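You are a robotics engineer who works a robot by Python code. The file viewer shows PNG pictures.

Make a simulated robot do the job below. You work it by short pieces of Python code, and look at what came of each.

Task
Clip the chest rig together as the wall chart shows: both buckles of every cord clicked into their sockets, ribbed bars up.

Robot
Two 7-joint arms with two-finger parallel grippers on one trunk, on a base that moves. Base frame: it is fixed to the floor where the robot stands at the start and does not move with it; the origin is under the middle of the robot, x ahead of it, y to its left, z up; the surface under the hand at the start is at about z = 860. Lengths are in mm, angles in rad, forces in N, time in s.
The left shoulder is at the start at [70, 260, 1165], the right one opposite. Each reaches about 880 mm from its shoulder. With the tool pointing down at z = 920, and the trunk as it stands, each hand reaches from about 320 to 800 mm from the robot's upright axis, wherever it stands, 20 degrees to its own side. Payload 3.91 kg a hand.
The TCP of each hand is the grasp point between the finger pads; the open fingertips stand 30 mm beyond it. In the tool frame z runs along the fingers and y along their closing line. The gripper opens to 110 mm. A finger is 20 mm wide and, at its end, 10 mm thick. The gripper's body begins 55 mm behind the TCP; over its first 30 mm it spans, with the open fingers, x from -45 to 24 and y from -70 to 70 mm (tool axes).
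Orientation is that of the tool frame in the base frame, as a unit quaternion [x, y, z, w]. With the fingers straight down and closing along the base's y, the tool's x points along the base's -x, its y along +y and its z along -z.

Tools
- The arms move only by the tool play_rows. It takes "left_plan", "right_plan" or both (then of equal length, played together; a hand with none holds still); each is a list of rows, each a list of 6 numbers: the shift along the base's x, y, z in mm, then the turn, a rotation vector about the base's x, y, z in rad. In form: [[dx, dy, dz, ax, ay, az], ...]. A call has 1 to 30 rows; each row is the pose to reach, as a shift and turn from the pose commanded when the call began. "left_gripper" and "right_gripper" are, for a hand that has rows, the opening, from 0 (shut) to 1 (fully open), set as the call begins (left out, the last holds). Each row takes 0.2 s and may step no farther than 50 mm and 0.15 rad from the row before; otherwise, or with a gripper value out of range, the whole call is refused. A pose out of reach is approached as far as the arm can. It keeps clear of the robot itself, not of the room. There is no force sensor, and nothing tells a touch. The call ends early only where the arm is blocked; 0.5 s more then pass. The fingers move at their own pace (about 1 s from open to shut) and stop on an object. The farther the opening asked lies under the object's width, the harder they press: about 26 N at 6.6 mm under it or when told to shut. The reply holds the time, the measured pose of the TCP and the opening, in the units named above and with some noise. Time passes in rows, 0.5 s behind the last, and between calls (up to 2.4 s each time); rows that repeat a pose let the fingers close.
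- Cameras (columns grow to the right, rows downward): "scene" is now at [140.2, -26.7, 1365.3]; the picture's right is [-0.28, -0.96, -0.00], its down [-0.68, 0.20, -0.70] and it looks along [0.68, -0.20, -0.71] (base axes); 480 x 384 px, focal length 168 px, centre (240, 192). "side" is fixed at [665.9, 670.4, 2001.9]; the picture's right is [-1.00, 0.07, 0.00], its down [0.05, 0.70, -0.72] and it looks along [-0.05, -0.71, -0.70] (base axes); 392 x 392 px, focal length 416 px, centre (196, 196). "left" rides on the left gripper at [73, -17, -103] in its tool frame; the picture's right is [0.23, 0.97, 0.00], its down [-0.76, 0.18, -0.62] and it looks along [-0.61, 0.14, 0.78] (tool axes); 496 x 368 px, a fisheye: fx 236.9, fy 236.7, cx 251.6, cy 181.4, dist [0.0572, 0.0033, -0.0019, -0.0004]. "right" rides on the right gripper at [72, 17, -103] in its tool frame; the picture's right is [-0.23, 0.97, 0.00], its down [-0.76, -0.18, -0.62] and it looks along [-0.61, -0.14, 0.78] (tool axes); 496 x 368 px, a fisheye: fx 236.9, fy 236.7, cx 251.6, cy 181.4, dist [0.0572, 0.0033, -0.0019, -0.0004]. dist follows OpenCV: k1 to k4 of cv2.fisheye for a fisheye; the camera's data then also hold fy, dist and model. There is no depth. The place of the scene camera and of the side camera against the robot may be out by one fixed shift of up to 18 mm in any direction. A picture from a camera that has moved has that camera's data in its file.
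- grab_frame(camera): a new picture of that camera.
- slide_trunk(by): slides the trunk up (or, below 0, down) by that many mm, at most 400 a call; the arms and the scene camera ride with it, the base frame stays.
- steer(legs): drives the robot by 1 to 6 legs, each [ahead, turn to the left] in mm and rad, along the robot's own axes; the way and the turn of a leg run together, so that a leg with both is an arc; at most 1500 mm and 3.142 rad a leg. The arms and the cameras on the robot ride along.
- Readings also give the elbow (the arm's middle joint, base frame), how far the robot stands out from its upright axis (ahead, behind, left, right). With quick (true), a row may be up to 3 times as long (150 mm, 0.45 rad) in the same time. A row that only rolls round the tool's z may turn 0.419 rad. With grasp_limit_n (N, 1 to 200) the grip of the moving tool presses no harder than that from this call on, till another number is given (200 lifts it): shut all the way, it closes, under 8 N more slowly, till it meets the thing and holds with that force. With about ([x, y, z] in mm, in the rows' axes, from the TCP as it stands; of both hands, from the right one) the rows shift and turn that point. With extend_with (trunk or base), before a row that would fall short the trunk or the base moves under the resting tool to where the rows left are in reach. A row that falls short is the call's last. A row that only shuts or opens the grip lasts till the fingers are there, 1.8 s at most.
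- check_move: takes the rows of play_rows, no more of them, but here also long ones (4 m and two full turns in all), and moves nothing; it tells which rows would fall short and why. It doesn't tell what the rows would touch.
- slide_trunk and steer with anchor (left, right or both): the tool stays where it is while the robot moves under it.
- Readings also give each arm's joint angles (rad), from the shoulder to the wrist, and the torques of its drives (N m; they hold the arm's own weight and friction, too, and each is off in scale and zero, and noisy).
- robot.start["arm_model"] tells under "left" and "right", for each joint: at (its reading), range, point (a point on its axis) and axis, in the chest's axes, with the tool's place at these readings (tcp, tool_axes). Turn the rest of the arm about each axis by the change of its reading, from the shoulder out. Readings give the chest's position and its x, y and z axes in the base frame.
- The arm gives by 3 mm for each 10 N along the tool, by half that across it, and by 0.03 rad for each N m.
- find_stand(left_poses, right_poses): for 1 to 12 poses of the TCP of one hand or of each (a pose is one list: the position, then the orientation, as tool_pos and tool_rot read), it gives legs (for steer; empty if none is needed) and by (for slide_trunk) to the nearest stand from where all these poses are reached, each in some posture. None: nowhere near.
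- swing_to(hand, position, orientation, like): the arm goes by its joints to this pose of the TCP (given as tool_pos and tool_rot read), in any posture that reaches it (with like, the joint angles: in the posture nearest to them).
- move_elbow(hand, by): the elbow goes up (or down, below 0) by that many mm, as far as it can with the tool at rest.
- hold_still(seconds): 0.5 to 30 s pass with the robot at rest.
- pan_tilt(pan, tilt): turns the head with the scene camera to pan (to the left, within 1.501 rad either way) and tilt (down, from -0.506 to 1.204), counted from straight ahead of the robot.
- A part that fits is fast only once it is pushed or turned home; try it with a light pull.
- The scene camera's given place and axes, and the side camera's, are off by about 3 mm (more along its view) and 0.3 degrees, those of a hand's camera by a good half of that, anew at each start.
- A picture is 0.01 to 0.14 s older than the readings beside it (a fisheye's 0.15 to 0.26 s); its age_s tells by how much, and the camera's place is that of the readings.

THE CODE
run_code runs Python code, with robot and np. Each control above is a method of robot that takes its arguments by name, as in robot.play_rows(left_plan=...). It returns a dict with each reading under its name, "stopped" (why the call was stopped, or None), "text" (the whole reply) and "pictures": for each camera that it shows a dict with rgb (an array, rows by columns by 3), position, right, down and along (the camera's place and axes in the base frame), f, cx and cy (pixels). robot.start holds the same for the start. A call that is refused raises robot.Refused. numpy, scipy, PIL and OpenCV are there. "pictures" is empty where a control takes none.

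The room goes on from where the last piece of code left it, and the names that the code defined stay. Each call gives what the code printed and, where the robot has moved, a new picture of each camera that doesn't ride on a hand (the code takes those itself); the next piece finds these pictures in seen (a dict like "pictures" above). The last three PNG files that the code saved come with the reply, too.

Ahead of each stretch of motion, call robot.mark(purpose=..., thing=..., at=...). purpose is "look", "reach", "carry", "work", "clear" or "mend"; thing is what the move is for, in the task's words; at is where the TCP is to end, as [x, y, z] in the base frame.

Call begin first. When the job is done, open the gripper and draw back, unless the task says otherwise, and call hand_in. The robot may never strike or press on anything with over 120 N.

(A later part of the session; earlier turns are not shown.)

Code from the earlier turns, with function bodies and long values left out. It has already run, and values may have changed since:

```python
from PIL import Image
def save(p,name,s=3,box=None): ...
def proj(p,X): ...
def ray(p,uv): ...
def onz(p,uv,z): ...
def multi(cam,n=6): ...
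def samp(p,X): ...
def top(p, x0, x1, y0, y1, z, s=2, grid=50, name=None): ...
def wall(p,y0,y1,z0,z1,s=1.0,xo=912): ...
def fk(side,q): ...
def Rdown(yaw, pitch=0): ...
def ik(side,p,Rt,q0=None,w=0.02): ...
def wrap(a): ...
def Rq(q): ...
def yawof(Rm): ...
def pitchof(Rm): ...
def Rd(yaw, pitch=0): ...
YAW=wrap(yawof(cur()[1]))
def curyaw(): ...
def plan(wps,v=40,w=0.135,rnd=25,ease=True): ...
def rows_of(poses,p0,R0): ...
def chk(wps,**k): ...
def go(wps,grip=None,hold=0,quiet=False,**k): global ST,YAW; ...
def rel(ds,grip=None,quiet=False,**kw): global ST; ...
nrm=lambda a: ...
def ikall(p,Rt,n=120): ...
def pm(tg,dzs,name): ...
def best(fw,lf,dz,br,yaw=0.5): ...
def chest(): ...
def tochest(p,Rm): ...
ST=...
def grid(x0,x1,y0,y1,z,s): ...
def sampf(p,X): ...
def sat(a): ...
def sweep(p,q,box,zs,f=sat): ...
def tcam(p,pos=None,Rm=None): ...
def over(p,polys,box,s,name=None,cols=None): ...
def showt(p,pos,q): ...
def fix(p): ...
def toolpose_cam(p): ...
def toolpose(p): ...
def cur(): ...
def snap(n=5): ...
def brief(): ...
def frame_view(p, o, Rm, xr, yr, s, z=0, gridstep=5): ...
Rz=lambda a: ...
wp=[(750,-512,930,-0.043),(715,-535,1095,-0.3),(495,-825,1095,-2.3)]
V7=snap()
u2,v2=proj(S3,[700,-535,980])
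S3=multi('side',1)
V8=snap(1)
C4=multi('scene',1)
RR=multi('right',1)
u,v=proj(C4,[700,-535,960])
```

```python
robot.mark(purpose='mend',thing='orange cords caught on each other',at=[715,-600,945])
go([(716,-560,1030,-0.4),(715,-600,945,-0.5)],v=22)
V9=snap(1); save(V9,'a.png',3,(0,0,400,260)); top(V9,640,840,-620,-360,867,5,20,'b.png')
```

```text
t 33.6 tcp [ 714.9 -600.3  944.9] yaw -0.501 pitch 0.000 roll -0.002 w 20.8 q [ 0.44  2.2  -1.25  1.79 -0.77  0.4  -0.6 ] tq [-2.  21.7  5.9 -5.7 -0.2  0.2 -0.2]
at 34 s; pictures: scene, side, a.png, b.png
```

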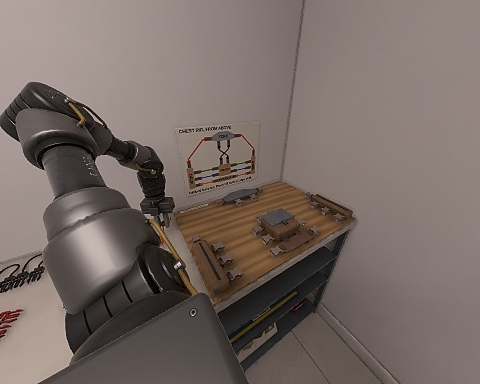

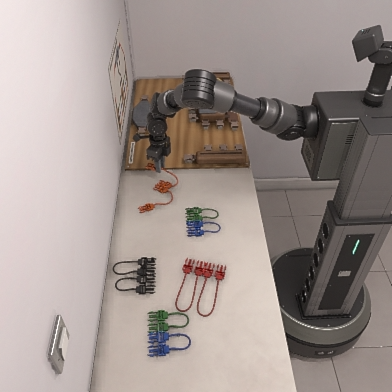

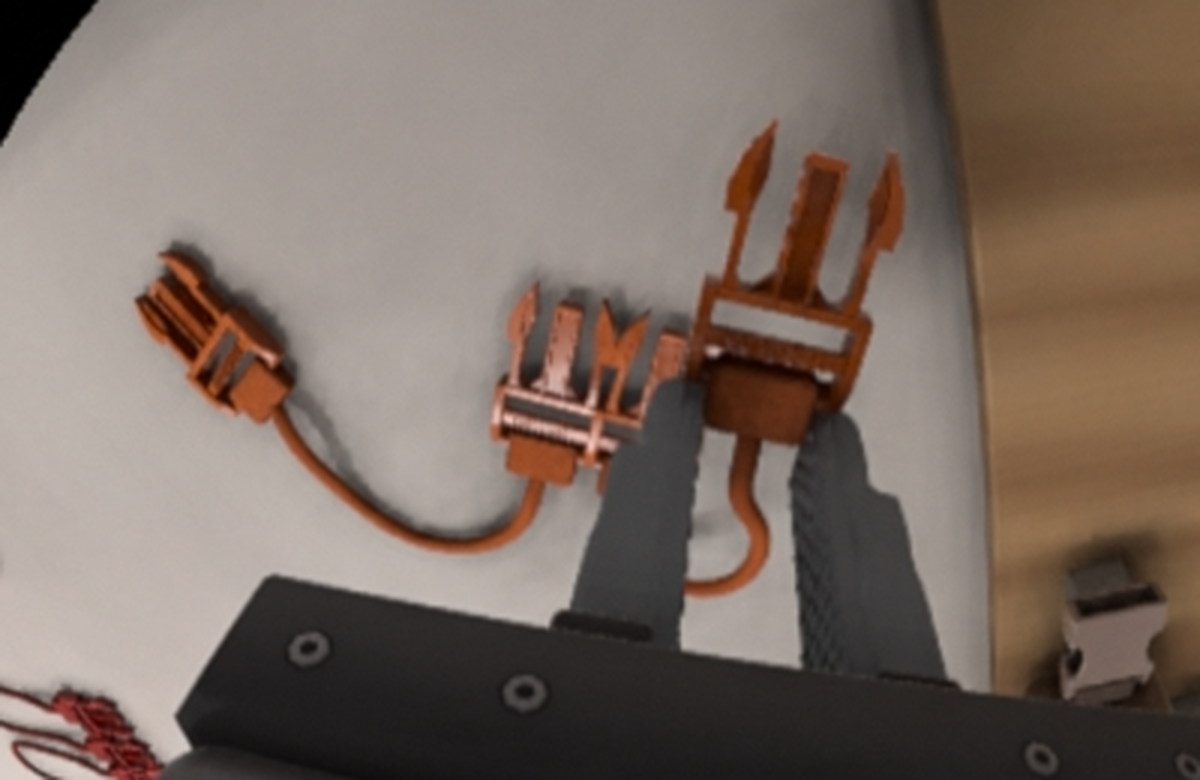

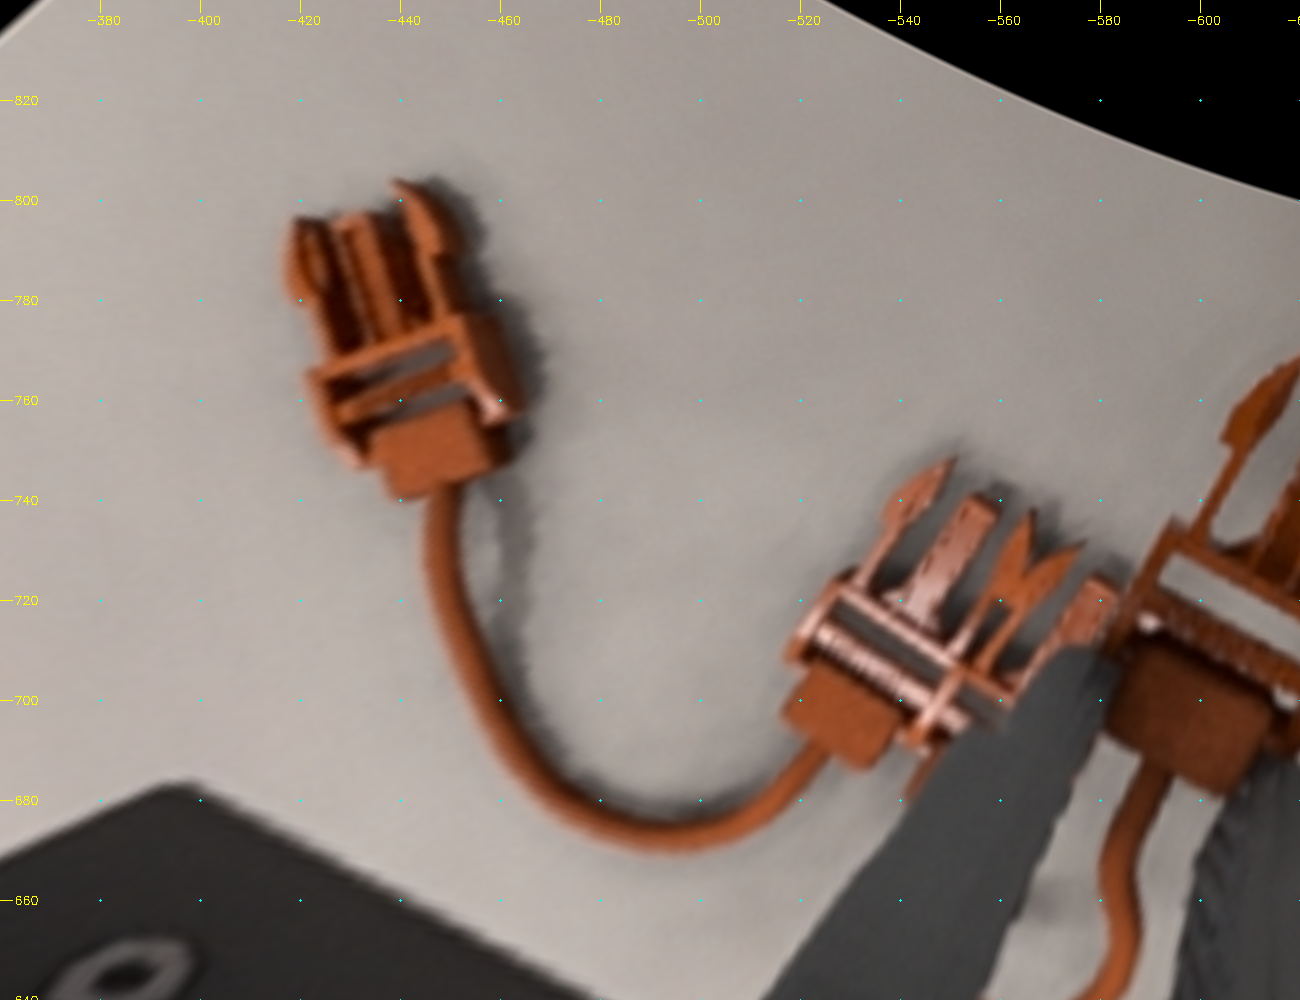

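```python
top(V9,560,800,-720,-480,862,4,20,'a.png')
S3=multi('side',4); top(S3,560,820,-720,-380,864,3,20,'b.png')
```

```text
at 34 s; pictures: a.png, b.png
```

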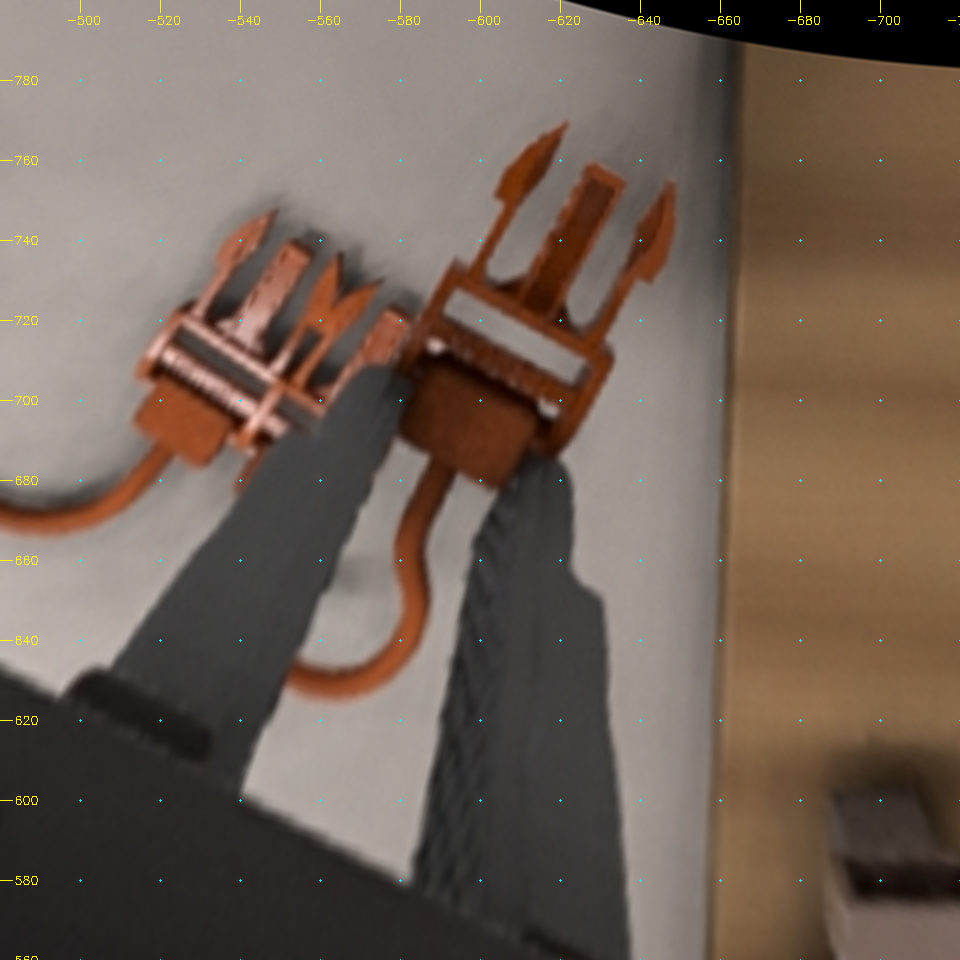

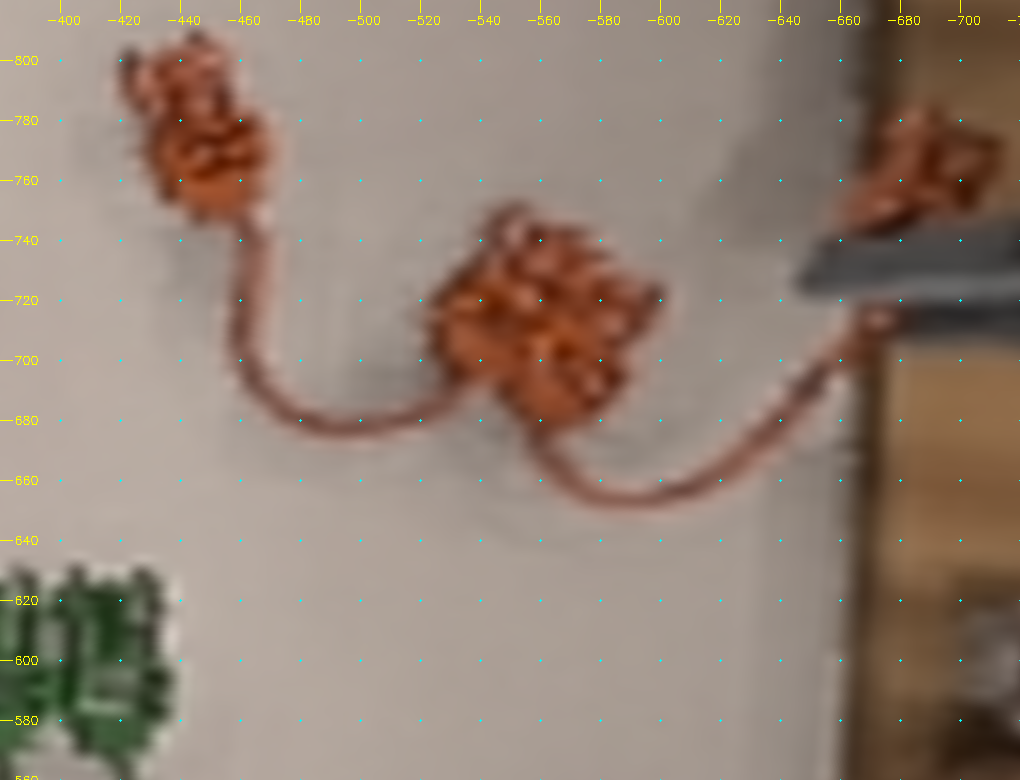

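```python
robot.mark(purpose='mend',thing='orange cords stuck together',at=[683,-615,892])
go([(685,-613,915,-0.35),(683,-615,891.8,-0.3)],v=25)
rel([(0,0,0)],grip=29)
go([(683,-615,920,-0.3),(695,-548,925,-0.55)],v=25)
V10=snap(2); top(V10,640,770,-640,-490,869,7,10,'a.png')
```

```text
t 35.1 tcp [ 681.8 -614.9  891.6] yaw -0.302 pitch -0.002 roll 0.003 w 20.8 q [ 0.52  2.1  -1.31  1.88 -0.76  0.24 -0.33] tq [-2.4 20.1  6.4 -4.6 -0.2  0.1 -0.4] 
t 35.9 tcp [ 682.2 -614.8  891.5] yaw -0.294 pitch -0.001 roll 0.003 w 28.7 q [ 0.52  2.1  -1.31  1.88 -0.76  0.24 -0.32] tq [-1.9 20.2  6.6 -4.8 -0.2  0.2 -0.4] 
t 37.5 tcp [ 695.  -548.4  923.8] yaw -0.555 pitch -0.002 roll 0.005 w 28.7 q [ 0.55  2.26 -1.46  1.9  -0.67  0.33 -0.7 ] tq [-4.4 20.1  6.3 -5.4 -0.3  0.2 -0.4]
at 37 s; pictures: scene, side, a.png
```

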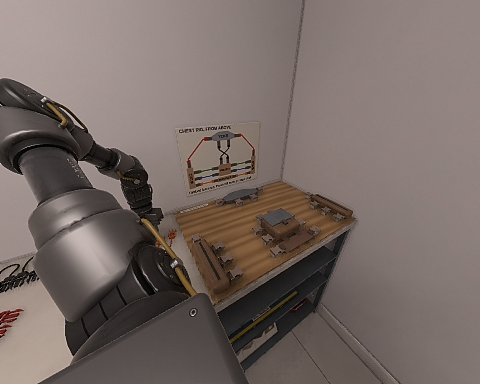

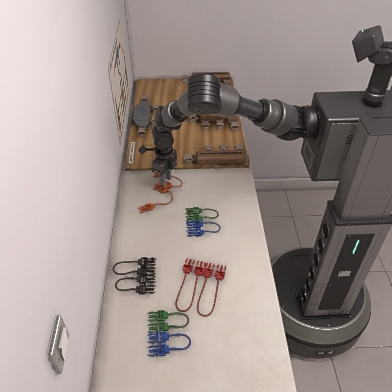

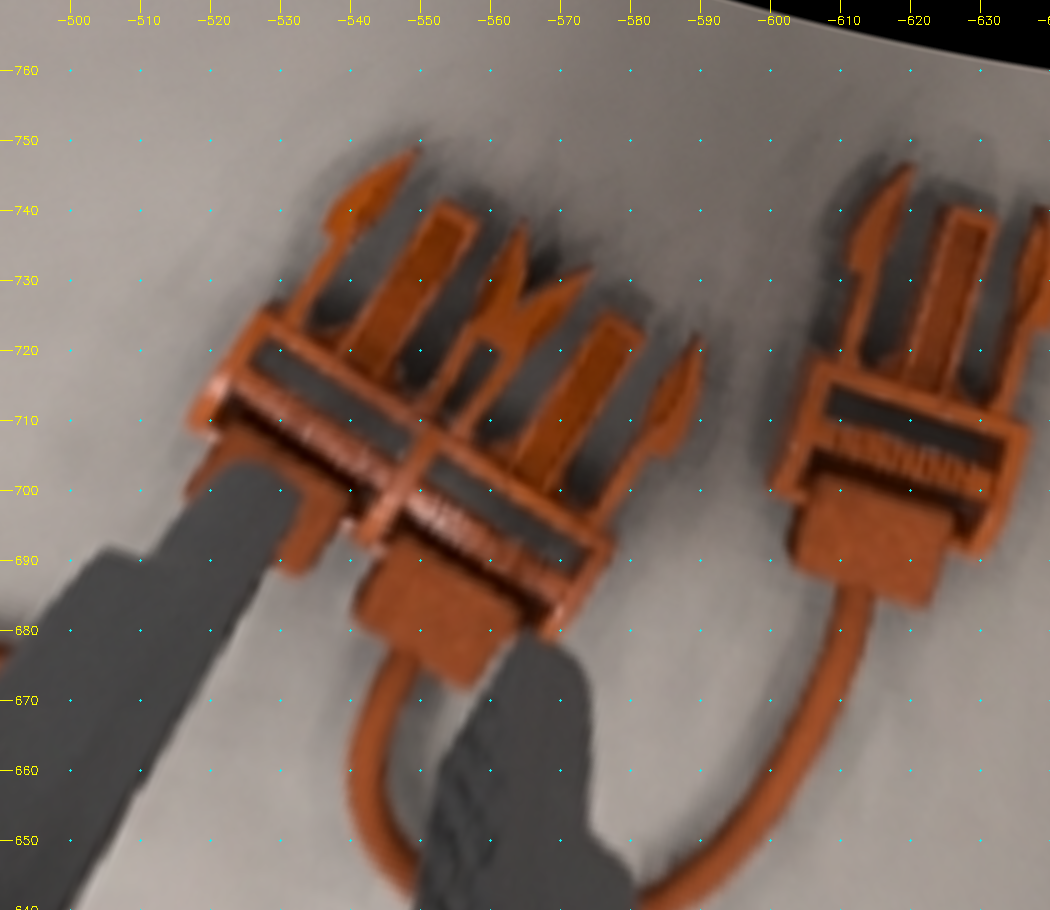

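```python
go([(700.2,-546.5,906,-0.595),(700.2,-546.5,894,-0.595)],v=10,grip=17,rnd=4)
V11=snap(1)
rel([(0,0,0)],grip=42)
V12=snap(1)
Image.fromarray(np.hstack([over(V11,[],(150,20,350,200),3.5),over(V12,[],(150,20,350,200),3.5)])).save('a.png')
```

```text
t 38.7 tcp [ 701.  -545.2  900.5] yaw -0.592 pitch 0.012 roll -0.003 w 16.8 q [ 0.56  2.2  -1.52  1.87 -0.62  0.28 -0.74] tq [-5.  15.6  3.5 -3.7 -0.3  0.1 -0.3] 
t 39.6 tcp [ 702.1 -542.8  900.2] yaw -0.586 pitch 0.007 roll -0.003 w 40.9 q [ 0.56  2.2  -1.53  1.86 -0.62  0.29 -0.74] tq [-2.9 13.6  5.6 -2.6  0.7  0.7 -0.3]
at 40 s; pictures: scene, side, a.png
```

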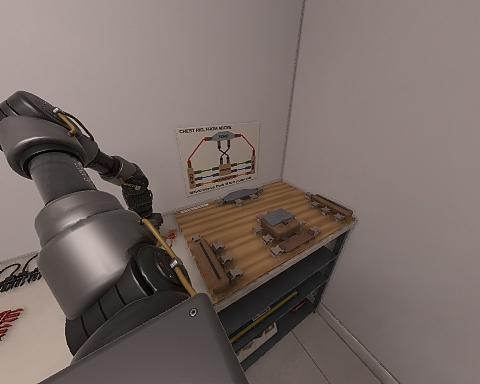

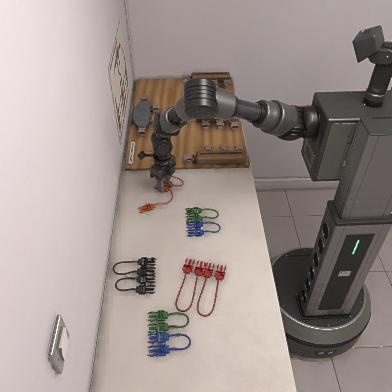

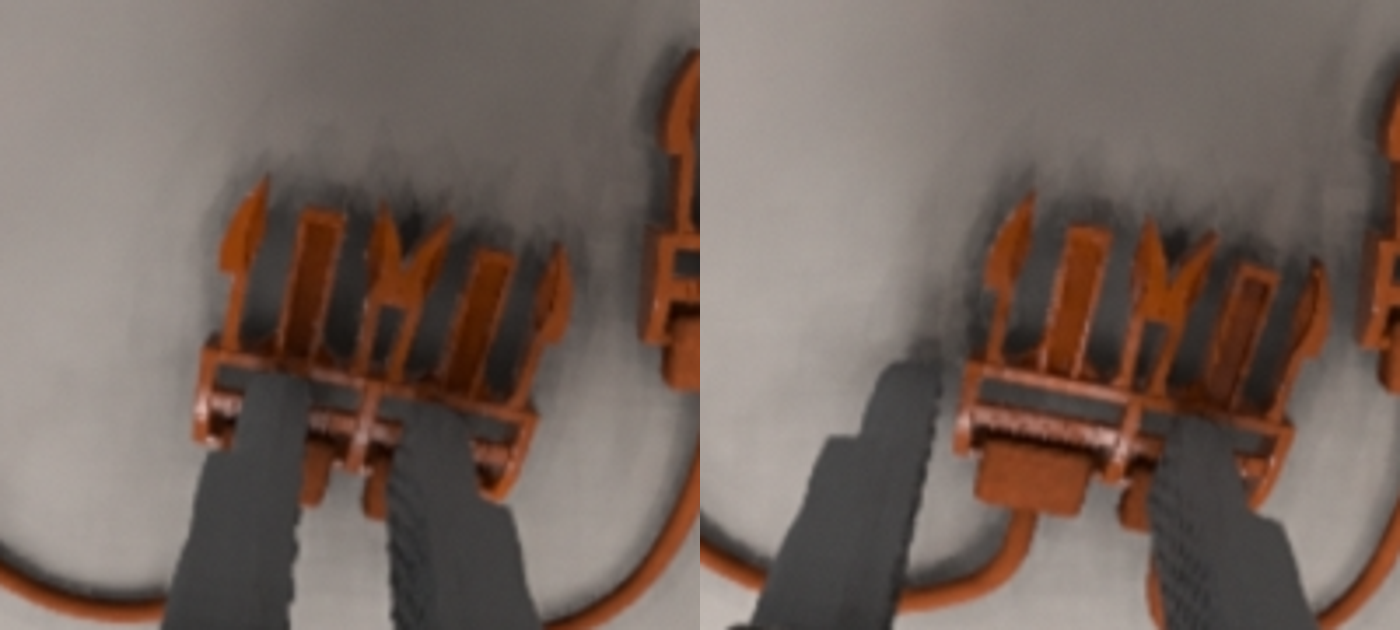

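```python
rel([(0,0,8),(-3,-3,20),(-8,-5,28)],grip=60)
V13=snap(2); top(V13,640,770,-650,-500,870,7,10,'a.png')
```

```text
t 40.7 tcp [ 691.  -550.8  923. ] yaw -0.597 pitch 0.008 roll -0.004 w 59.9 q [ 0.54  2.26 -1.46  1.92 -0.66  0.3  -0.72] tq [-4.5 19.1  6.1 -5.9 -0.2  0.2 -0.2]
at 41 s; pictures: scene, side, a.png
```

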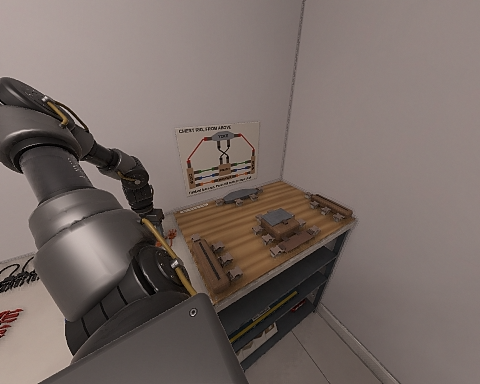

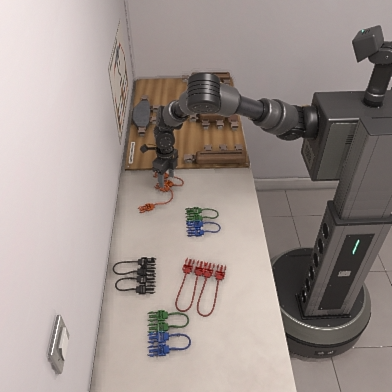

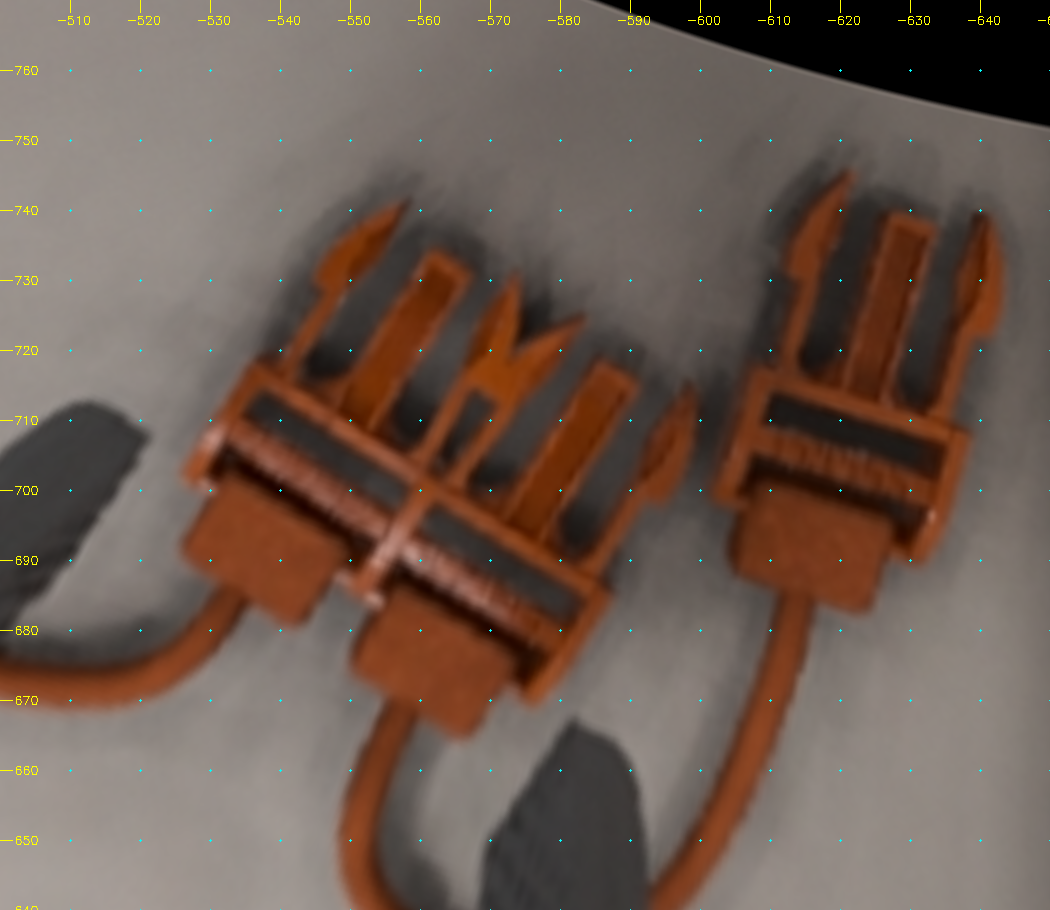

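```python
def Rd(yaw,pitch=0,roll=0):
    x=np.array([np.cos(yaw),np.sin(yaw),0]);z=np.array([0,0,-1.]);y=np.cross(z,x)
    x2=x*np.cos(pitch)-z*np.sin(pitch); z2=z*np.cos(pitch)+x*np.sin(pitch)
    y3=y*np.cos(roll)-z2*np.sin(roll); z3=z2*np.cos(roll)+y*np.sin(roll)
    return np.stack([x2,y3,z3],1)
def yawof(Rm): return np.arctan2(Rm[1,0],Rm[0,0])
def rollof(Rm): return np.arctan2(Rm[2,1],-Rm[2,2])
def plan(wps,v=40,w=0.135,rnd=25,ease=True):
    p0,R0=cur(); y0=YAW+wrap(yawof(R0)-YAW)
    W=np.array([np.r_[p0,y0,pitchof(R0),rollof(R0)]]+[np.r_[q,np.zeros(6-len(q))] for q in wps],float)
    cost=lambda D:np.maximum(np.linalg.norm(D[...,:3],axis=-1)/v,np.linalg.norm(D[...,3:],axis=-1)/w)
    pts=[W[0]]
    for i in range(1,len(W)-1):
        a,b,c=W[i-1],W[i],W[i+1]
        fa=min(0.45,rnd/max(1e-6,np.linalg.norm((a-b)[:3])));fc=min(0.45,rnd/max(1e-6,np.linalg.norm((c-b)[:3])))
        A=b+(a-b)*fa;B=b+(c-b)*fc
        for t in np.linspace(0,1,9): pts.append((1-t)**2*A+2*t*(1-t)*b+t*t*B)
    pts.append(W[-1]);pts=np.array(pts)
    s=np.r_[0,np.cumsum(cost(np.diff(pts,axis=0))+1e-9)]
    n=max(1,int(np.ceil(s[-1]+(1.4 if ease and s[-1]>1 else 0))))
    wt=np.ones(n)
    if ease and n>=3: wt[0]=0.55;wt[-1]=0.35
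    if ease and n>=5: wt[-2]=0.75
    ss=np.cumsum(wt)/wt.sum()*s[-1]
    Q=np.stack([np.interp(ss,s,pts[:,k]) for k in range(6)],1)
    return [(q[:3],Rd(*q[3:])) for q in Q],W[-1][3]
def at(o,yaw,x,y=0): return np.array(o[:2],float)+Rz(yaw)[:2,:2]@[x,y]
robot.mark(purpose='mend',thing='orange cords stuck together',at=[716,-575,897])
g=at((702,-561.4),-0.58,-11)
go([(*g,910,-0.58),(*g,891.6,-0.58)],v=12,grip=71,rnd=5)
rel([(0,0,0)],grip=0)
h=at((713.2,-623),-0.29,-11,46.6)
go([(*(g+[1,3]),906,-0.55,0,0.06),(*h,906,-0.29,0,0.187),(*h,897.2,-0.29,0,0.187)],v=12,rnd=6)
V14=snap(1)
rel([(0,0,0)],grip=67)
V15=snap(1)
Image.fromarray(np.hstack([over(V14,[],(150,20,380,200),3),over(V15,[],(150,20,380,200),3)])).save('a.png')
```

```text
t 42.0 tcp [ 695.  -556.5  892.5] yaw -0.581 pitch -0.002 roll -0.003 w 71.0 q [ 0.55  2.18 -1.5   1.88 -0.63  0.27 -0.7 ] tq [-3.2 19.3  5.4 -5.1 -0.1 -0.  -0.2] 
t 47.1 tcp [ 693.7 -556.3  891. ] yaw -0.580 pitch -0.002 roll -0.004 w 61.5 q [ 0.55  2.18 -1.5   1.88 -0.63  0.26 -0.7 ] tq [-3.7 19.9  5.7 -4.3 -0.2  0.1 -0.3] 
t 49.3 tcp [ 716.9 -574.9  897.2] yaw -0.291 pitch -0.002 roll 0.186 w 61.5 q [ 0.72  2.18 -1.59  1.76 -0.58  0.41 -0.5 ] tq [-5.4 18.9  6.7 -5.4  0.1  0.1 -0.3] 
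t 50.4 tcp [ 716.  -573.9  898.2] yaw -0.290 pitch -0.003 roll 0.186 w 66.6 q [ 0.72  2.18 -1.58  1.76 -0.58  0.41 -0.5 ] tq [-4.8 19.1  6.9 -5.3  0.1  0.2 -0.3]
at 50 s; pictures: scene, side, a.png
```

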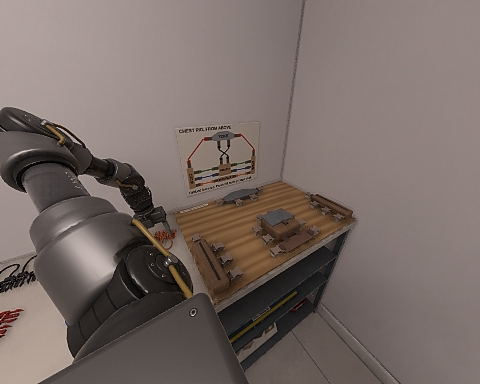

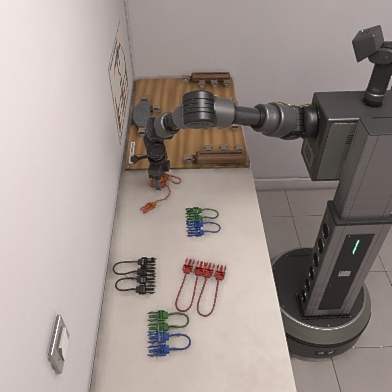

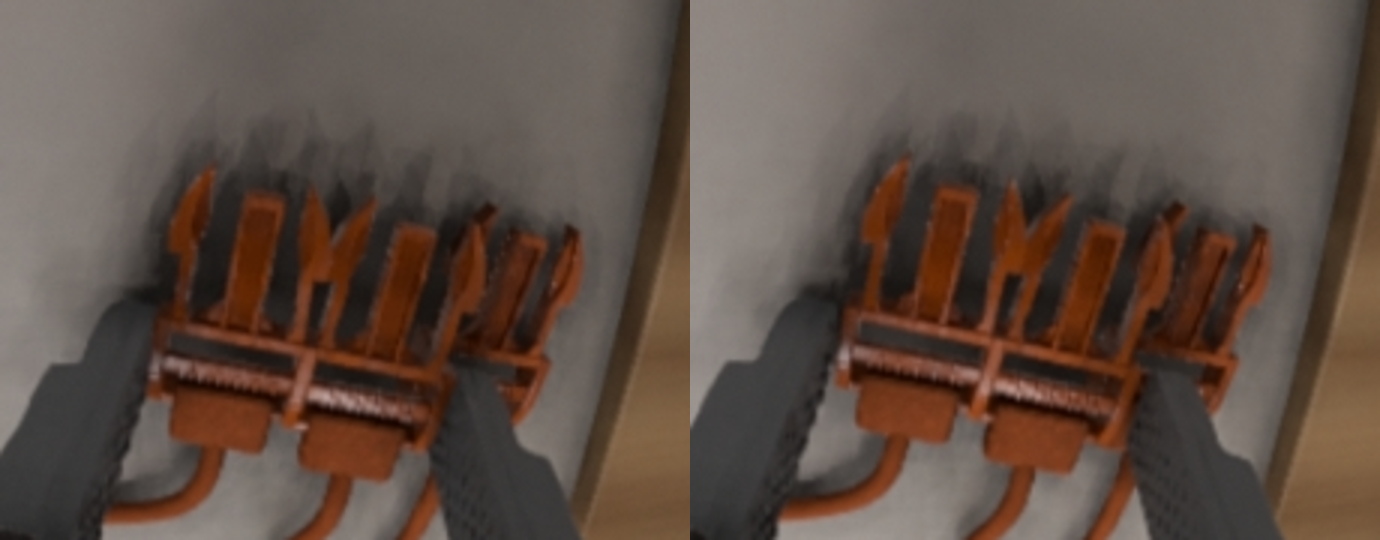

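```python
k=at((713.2,-623),-0.29,-10.5,50)
go([(*at((713.2,-623),-0.29,-11,50.5),920,-0.29,0,0.1)],v=15)
go([(*k,918,-0.29,0,0)],grip=0,hold=4)
V16=snap(1)
go([(*k,897,-0.29,0,0)],v=6)
V17=snap(1)
Image.fromarray(np.hstack([over(V16,[],(150,20,380,200),3),over(V17,[],(150,20,380,200),3)])).save('a.png')
```

```text
t 51.5 tcp [ 717.7 -572.4  920.3] yaw -0.289 pitch 0.003 roll 0.108 w 66.6 q [ 0.64  2.21 -1.48  1.78 -0.66  0.4  -0.48] tq [-4.8 19.   6.  -6.2 -0.   0.3 -0.4] 
t 52.8 tcp [ 716.5 -571.3  917.7] yaw -0.290 pitch -0.004 roll -0.005 w 0.1 q [ 0.54  2.18 -1.4   1.79 -0.74  0.35 -0.45] tq [-3.8 20.9  6.5 -5.6 -0.3  0.2 -0.3] 
t 53.9 tcp [ 717.1 -572.1  904.4] yaw -0.287 pitch 0.006 roll -0.001 w 0.1 q [ 0.56  2.15 -1.43  1.78 -0.72  0.32 -0.44] tq [-4.2 14.   4.3 -4.3 -0.2 -0.  -0.3]
at 54 s; pictures: scene, side, a.png
```

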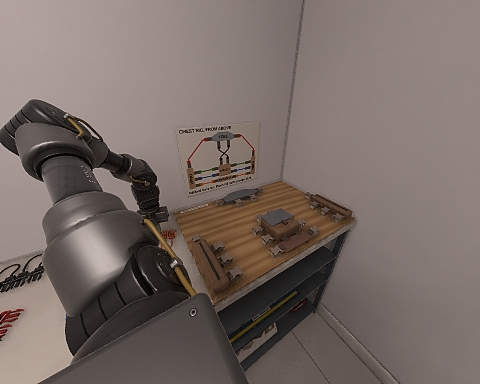

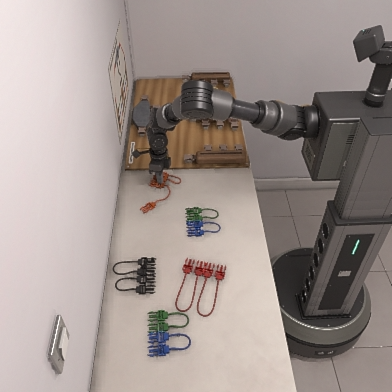

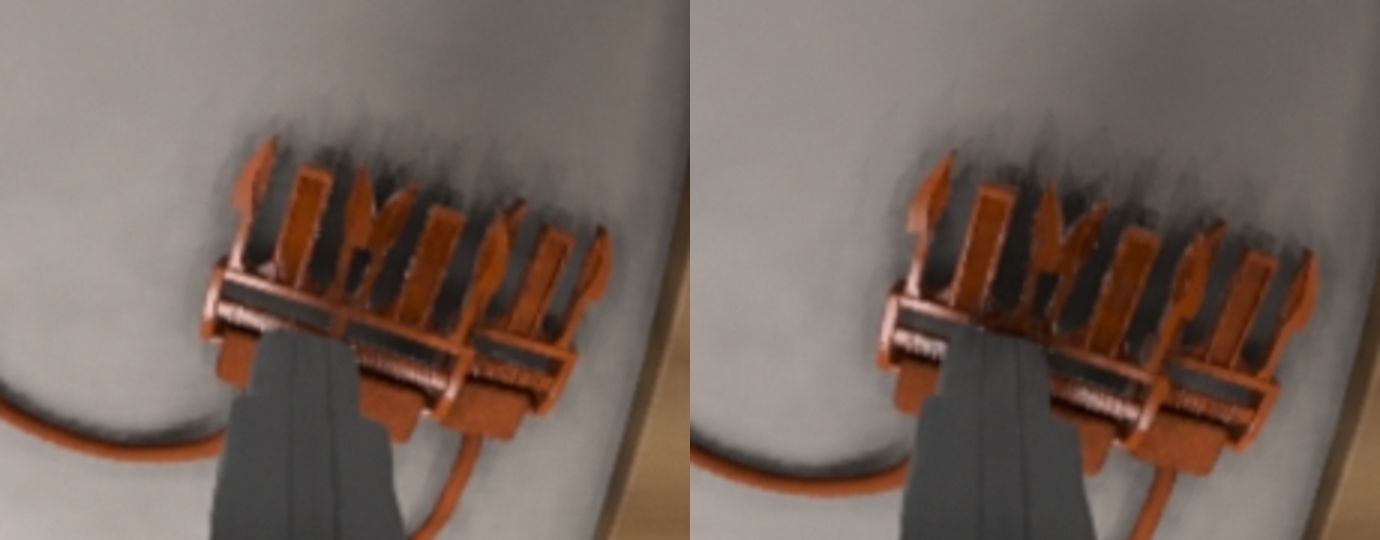

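```python
rel([(0,0,-3),(0,0,-6),(0,0,-8),(0,0,-8)])
V18=snap(1)
Image.fromarray(np.hstack([over(V17,[],(170,30,380,200),3.3),over(V18,[],(170,30,380,200),3.3)])).save('a.png')
```

```text
t 55.1 tcp [ 717.3 -572.4  903.9] yaw -0.284 pitch 0.010 roll 0.007 w 0.1 q [ 0.56  2.14 -1.44  1.77 -0.71  0.33 -0.45] tq [-3.6  7.9  1.6 -2.1 -0.1 -0.  -0.3]
at 55 s; pictures: scene, side, a.png
```

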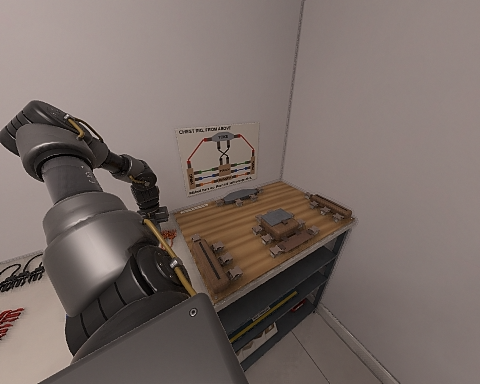

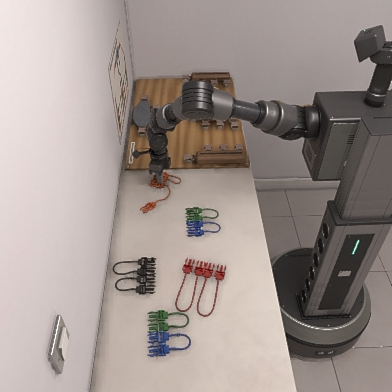

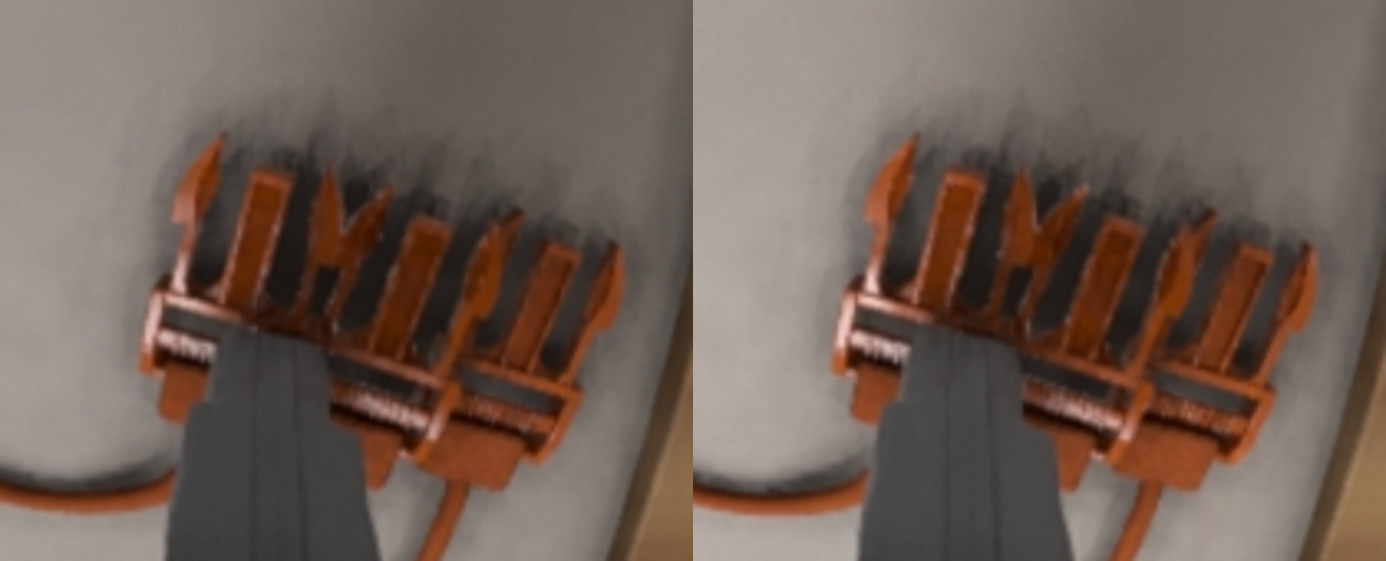

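```python
def force(tq0,tq=None,q=None,off=30):
    q=np.array(ST['left_joint angles'] if q is None else q); tq=np.array(ST['left_joint torques'] if tq is None else tq)
    p,Rm,_=fk('left',q); p=p+off*Rm[:,2]; J=[]
    for i in range(7):
        d=np.zeros(7);d[i]=1e-4; a,b,_=fk('left',q+d); J.append((a+off*b[:,2]-p)/1e-4/1000)
    J=np.array(J); w=1/np.array([1,1,0.6,0.6,0.25,0.25,0.2])
    F=np.linalg.lstsq(J*w[:,None],(tq-np.array(tq0))*w,rcond=None)[0]
    return (chest()[1]@F).round(1)   # force that the tool exerts, base frame
tq0=[-3.8,20.2,6.4,-5.4,-0.3,0.2,-0.3]
print(force(tq0))
rel([(0,0,-3),(0,0,-6),(0,0,-8),(0,0,-8)]); print(force(tq0))
V19=snap(1)
Image.fromarray(np.hstack([over(V18,[],(170,30,380,200),3.3),over(V19,[],(170,30,380,200),3.3)])).save('a.png')
```

```text
[  1.1  -1.  -30.8]
t 56.0 tcp [ 717.1 -571.4  902.5] yaw -0.281 pitch 0.018 roll 0.010 w 0.1 q [ 0.56  2.14 -1.45  1.77 -0.7   0.32 -0.44] tq [-4.6  1.7 -1.1  0.2 -0.4  0.2 -0.2] 
[  0.3  -0.7 -45.9]
at 56 s; pictures: scene, side, a.png
```

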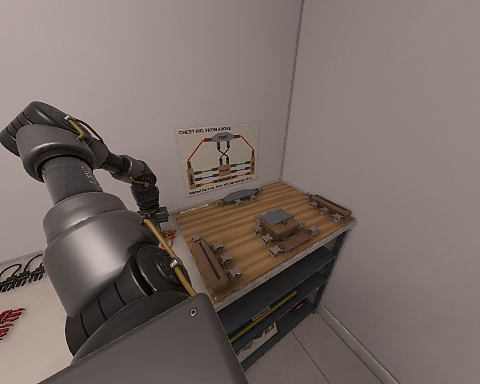

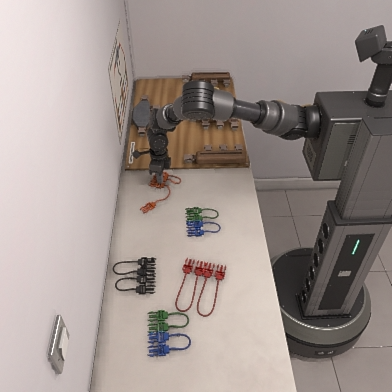

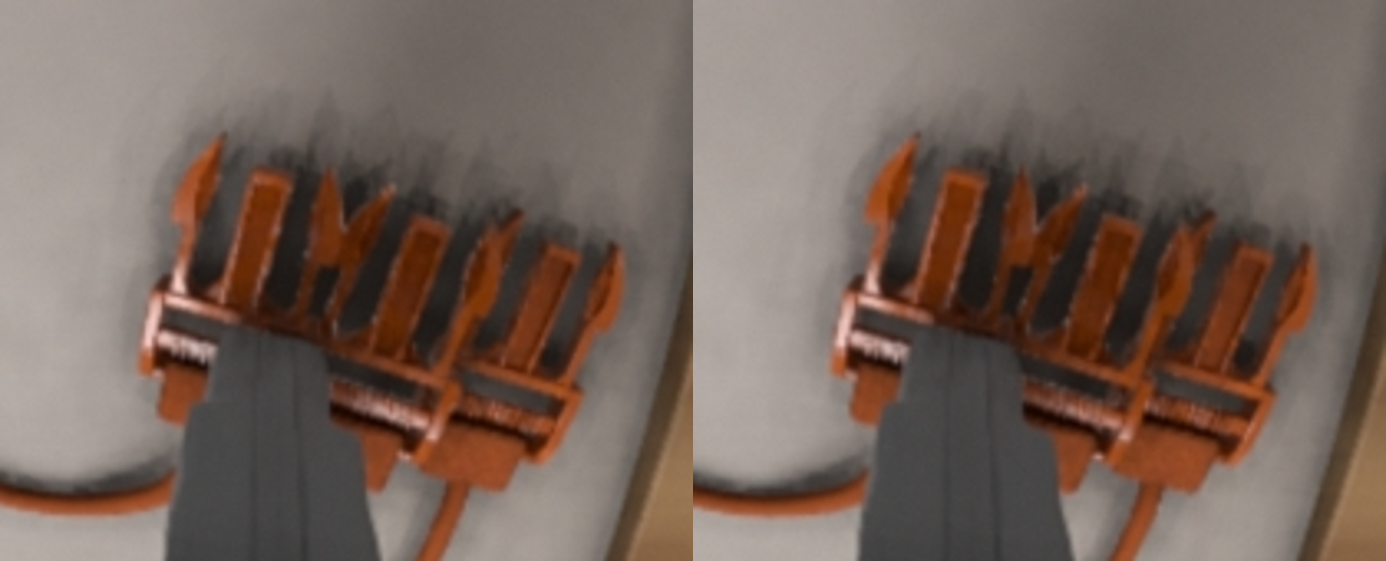

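```python
rel([(0,0,-3),(0,0,-6)]+[(0,0,-6)]*6); print(force(tq0))
V20=snap(1)
Image.fromarray(np.hstack([over(V19,[],(170,30,380,200),3.3),over(V20,[],(170,30,380,200),3.3)])).save('a.png')
```

```text
STOPPED clock: 57.6
left_tool_pos: [726.7, -573.0, 906.1]
left_tool_rot: [0.99, -0.14, 0.006, 0.011]
left_grip_width: 8.9
left_joint angles: [0.564, 2.159, -1.436, 1.763, -0.698, 0.346, -0.452]
left_joint torques: [-4.97, 15.42, 2.61, -4.07, -1.37, -0.09, -0.29]
left_elbow: [583.4, -432.7, 1323.8]
right_tool_pos: [-370.5, -879.6, 1050.4]
right_tool_rot: [0.714, 0.7, -0.001, 0.0]
right_grip_width: 110.0
right_joint angles: [2.26, 0.881, -2.004, 2.103, -1.461, 0.422, 2.721]
right_joint torques: [14.75, -7.45, 7.37, -3.04, -0.15, -0.21, -0.22]
right_elbow: [-550.8, -719.9, 1319.4]
left joints allow a turn about the tool's z of: [2.793, -3.665]
trunk travel left (down, up): [-675.0, 265.0]
robot x, y, heading: [-9.8, -447.3, -1.585]
stands out: [489.0, 284.0, 838.0, 609.0]
chest position: [-7.8, -447.6, 1163.6]
chest axes: [[-0.0198, -0.9998, 0.0006], [0.9998, -0.0198, -0.0009], [0.0009, 0.0006, 1.0]]
head pan, tilt: [1.0, 0.501]
stopped in row 6 (left hand): the arm was blocked; the commanded pose is now the measured one
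t 57.6 tcp [ 725.8 -573.1  906.2] yaw -0.281 pitch 0.016 roll 0.021 w 8.9 q [ 0.56  2.16 -1.44  1.76 -0.7   0.35 -0.45] tq [-5.  15.4  2.6 -4.1 -1.4 -0.1 -0.3] stopped in row 6 (left hand): the arm was blocked; the commanded pose is now the measured one
[  0.6   3.3 -13.9]
at 58 s; pictures: scene, side, a.png
```

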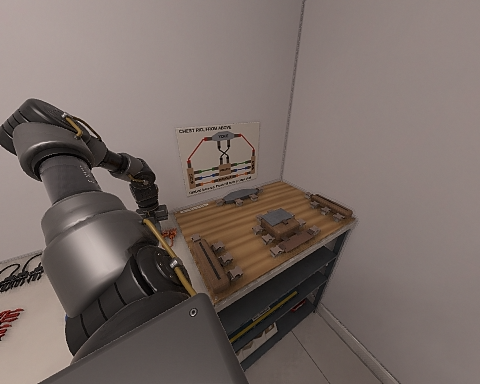

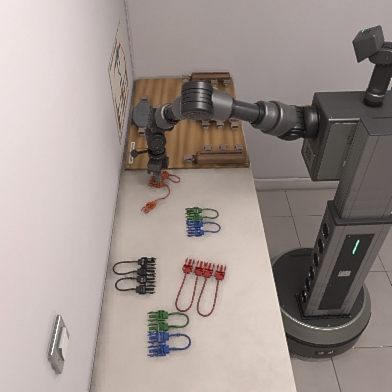

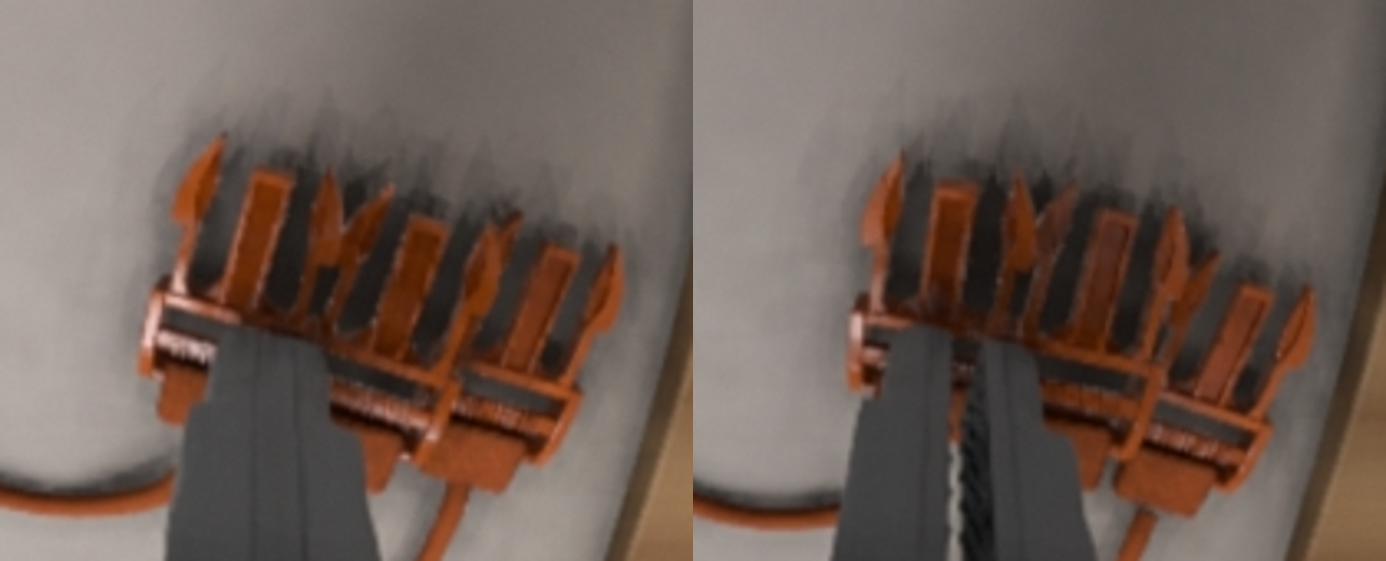

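```python
go([(724,-573,920,-0.29),(706,-566,928,-0.29)],v=15,grip=30)
V21=snap(2); top(V21,670,780,-650,-520,873,8,10,'a.png')
```

```text
t 59.1 tcp [ 704.8 -566.   920.9] yaw -0.296 pitch -0.001 roll -0.003 w 30.1 q [ 0.55  2.21 -1.41  1.85 -0.73  0.33 -0.43] tq [-4.  19.8  6.4 -6.  -0.4  0.2 -0.4]
at 59 s; pictures: scene, side, a.png
```

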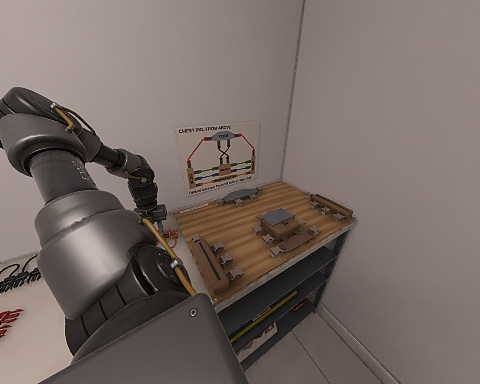

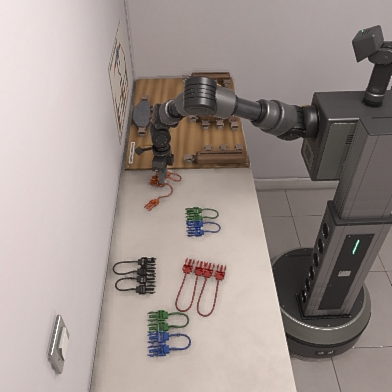

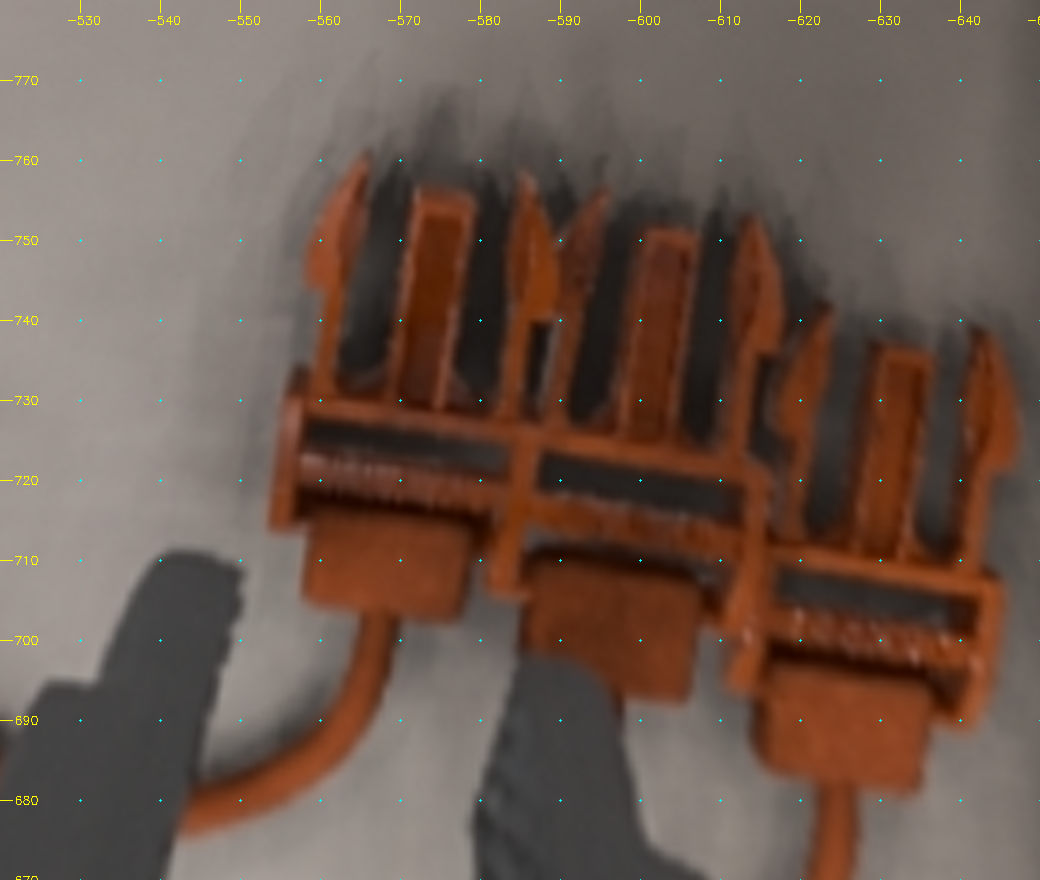

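```python
V21=snap(8)
q=dict(V21); q['rgb']=255*(V21['rgb']/255)**0.7*1.15
Image.fromarray(over(q,[],(200,45,370,185),7)).save('a.png')
```

```text
at 59 s; pictures: a.png
```

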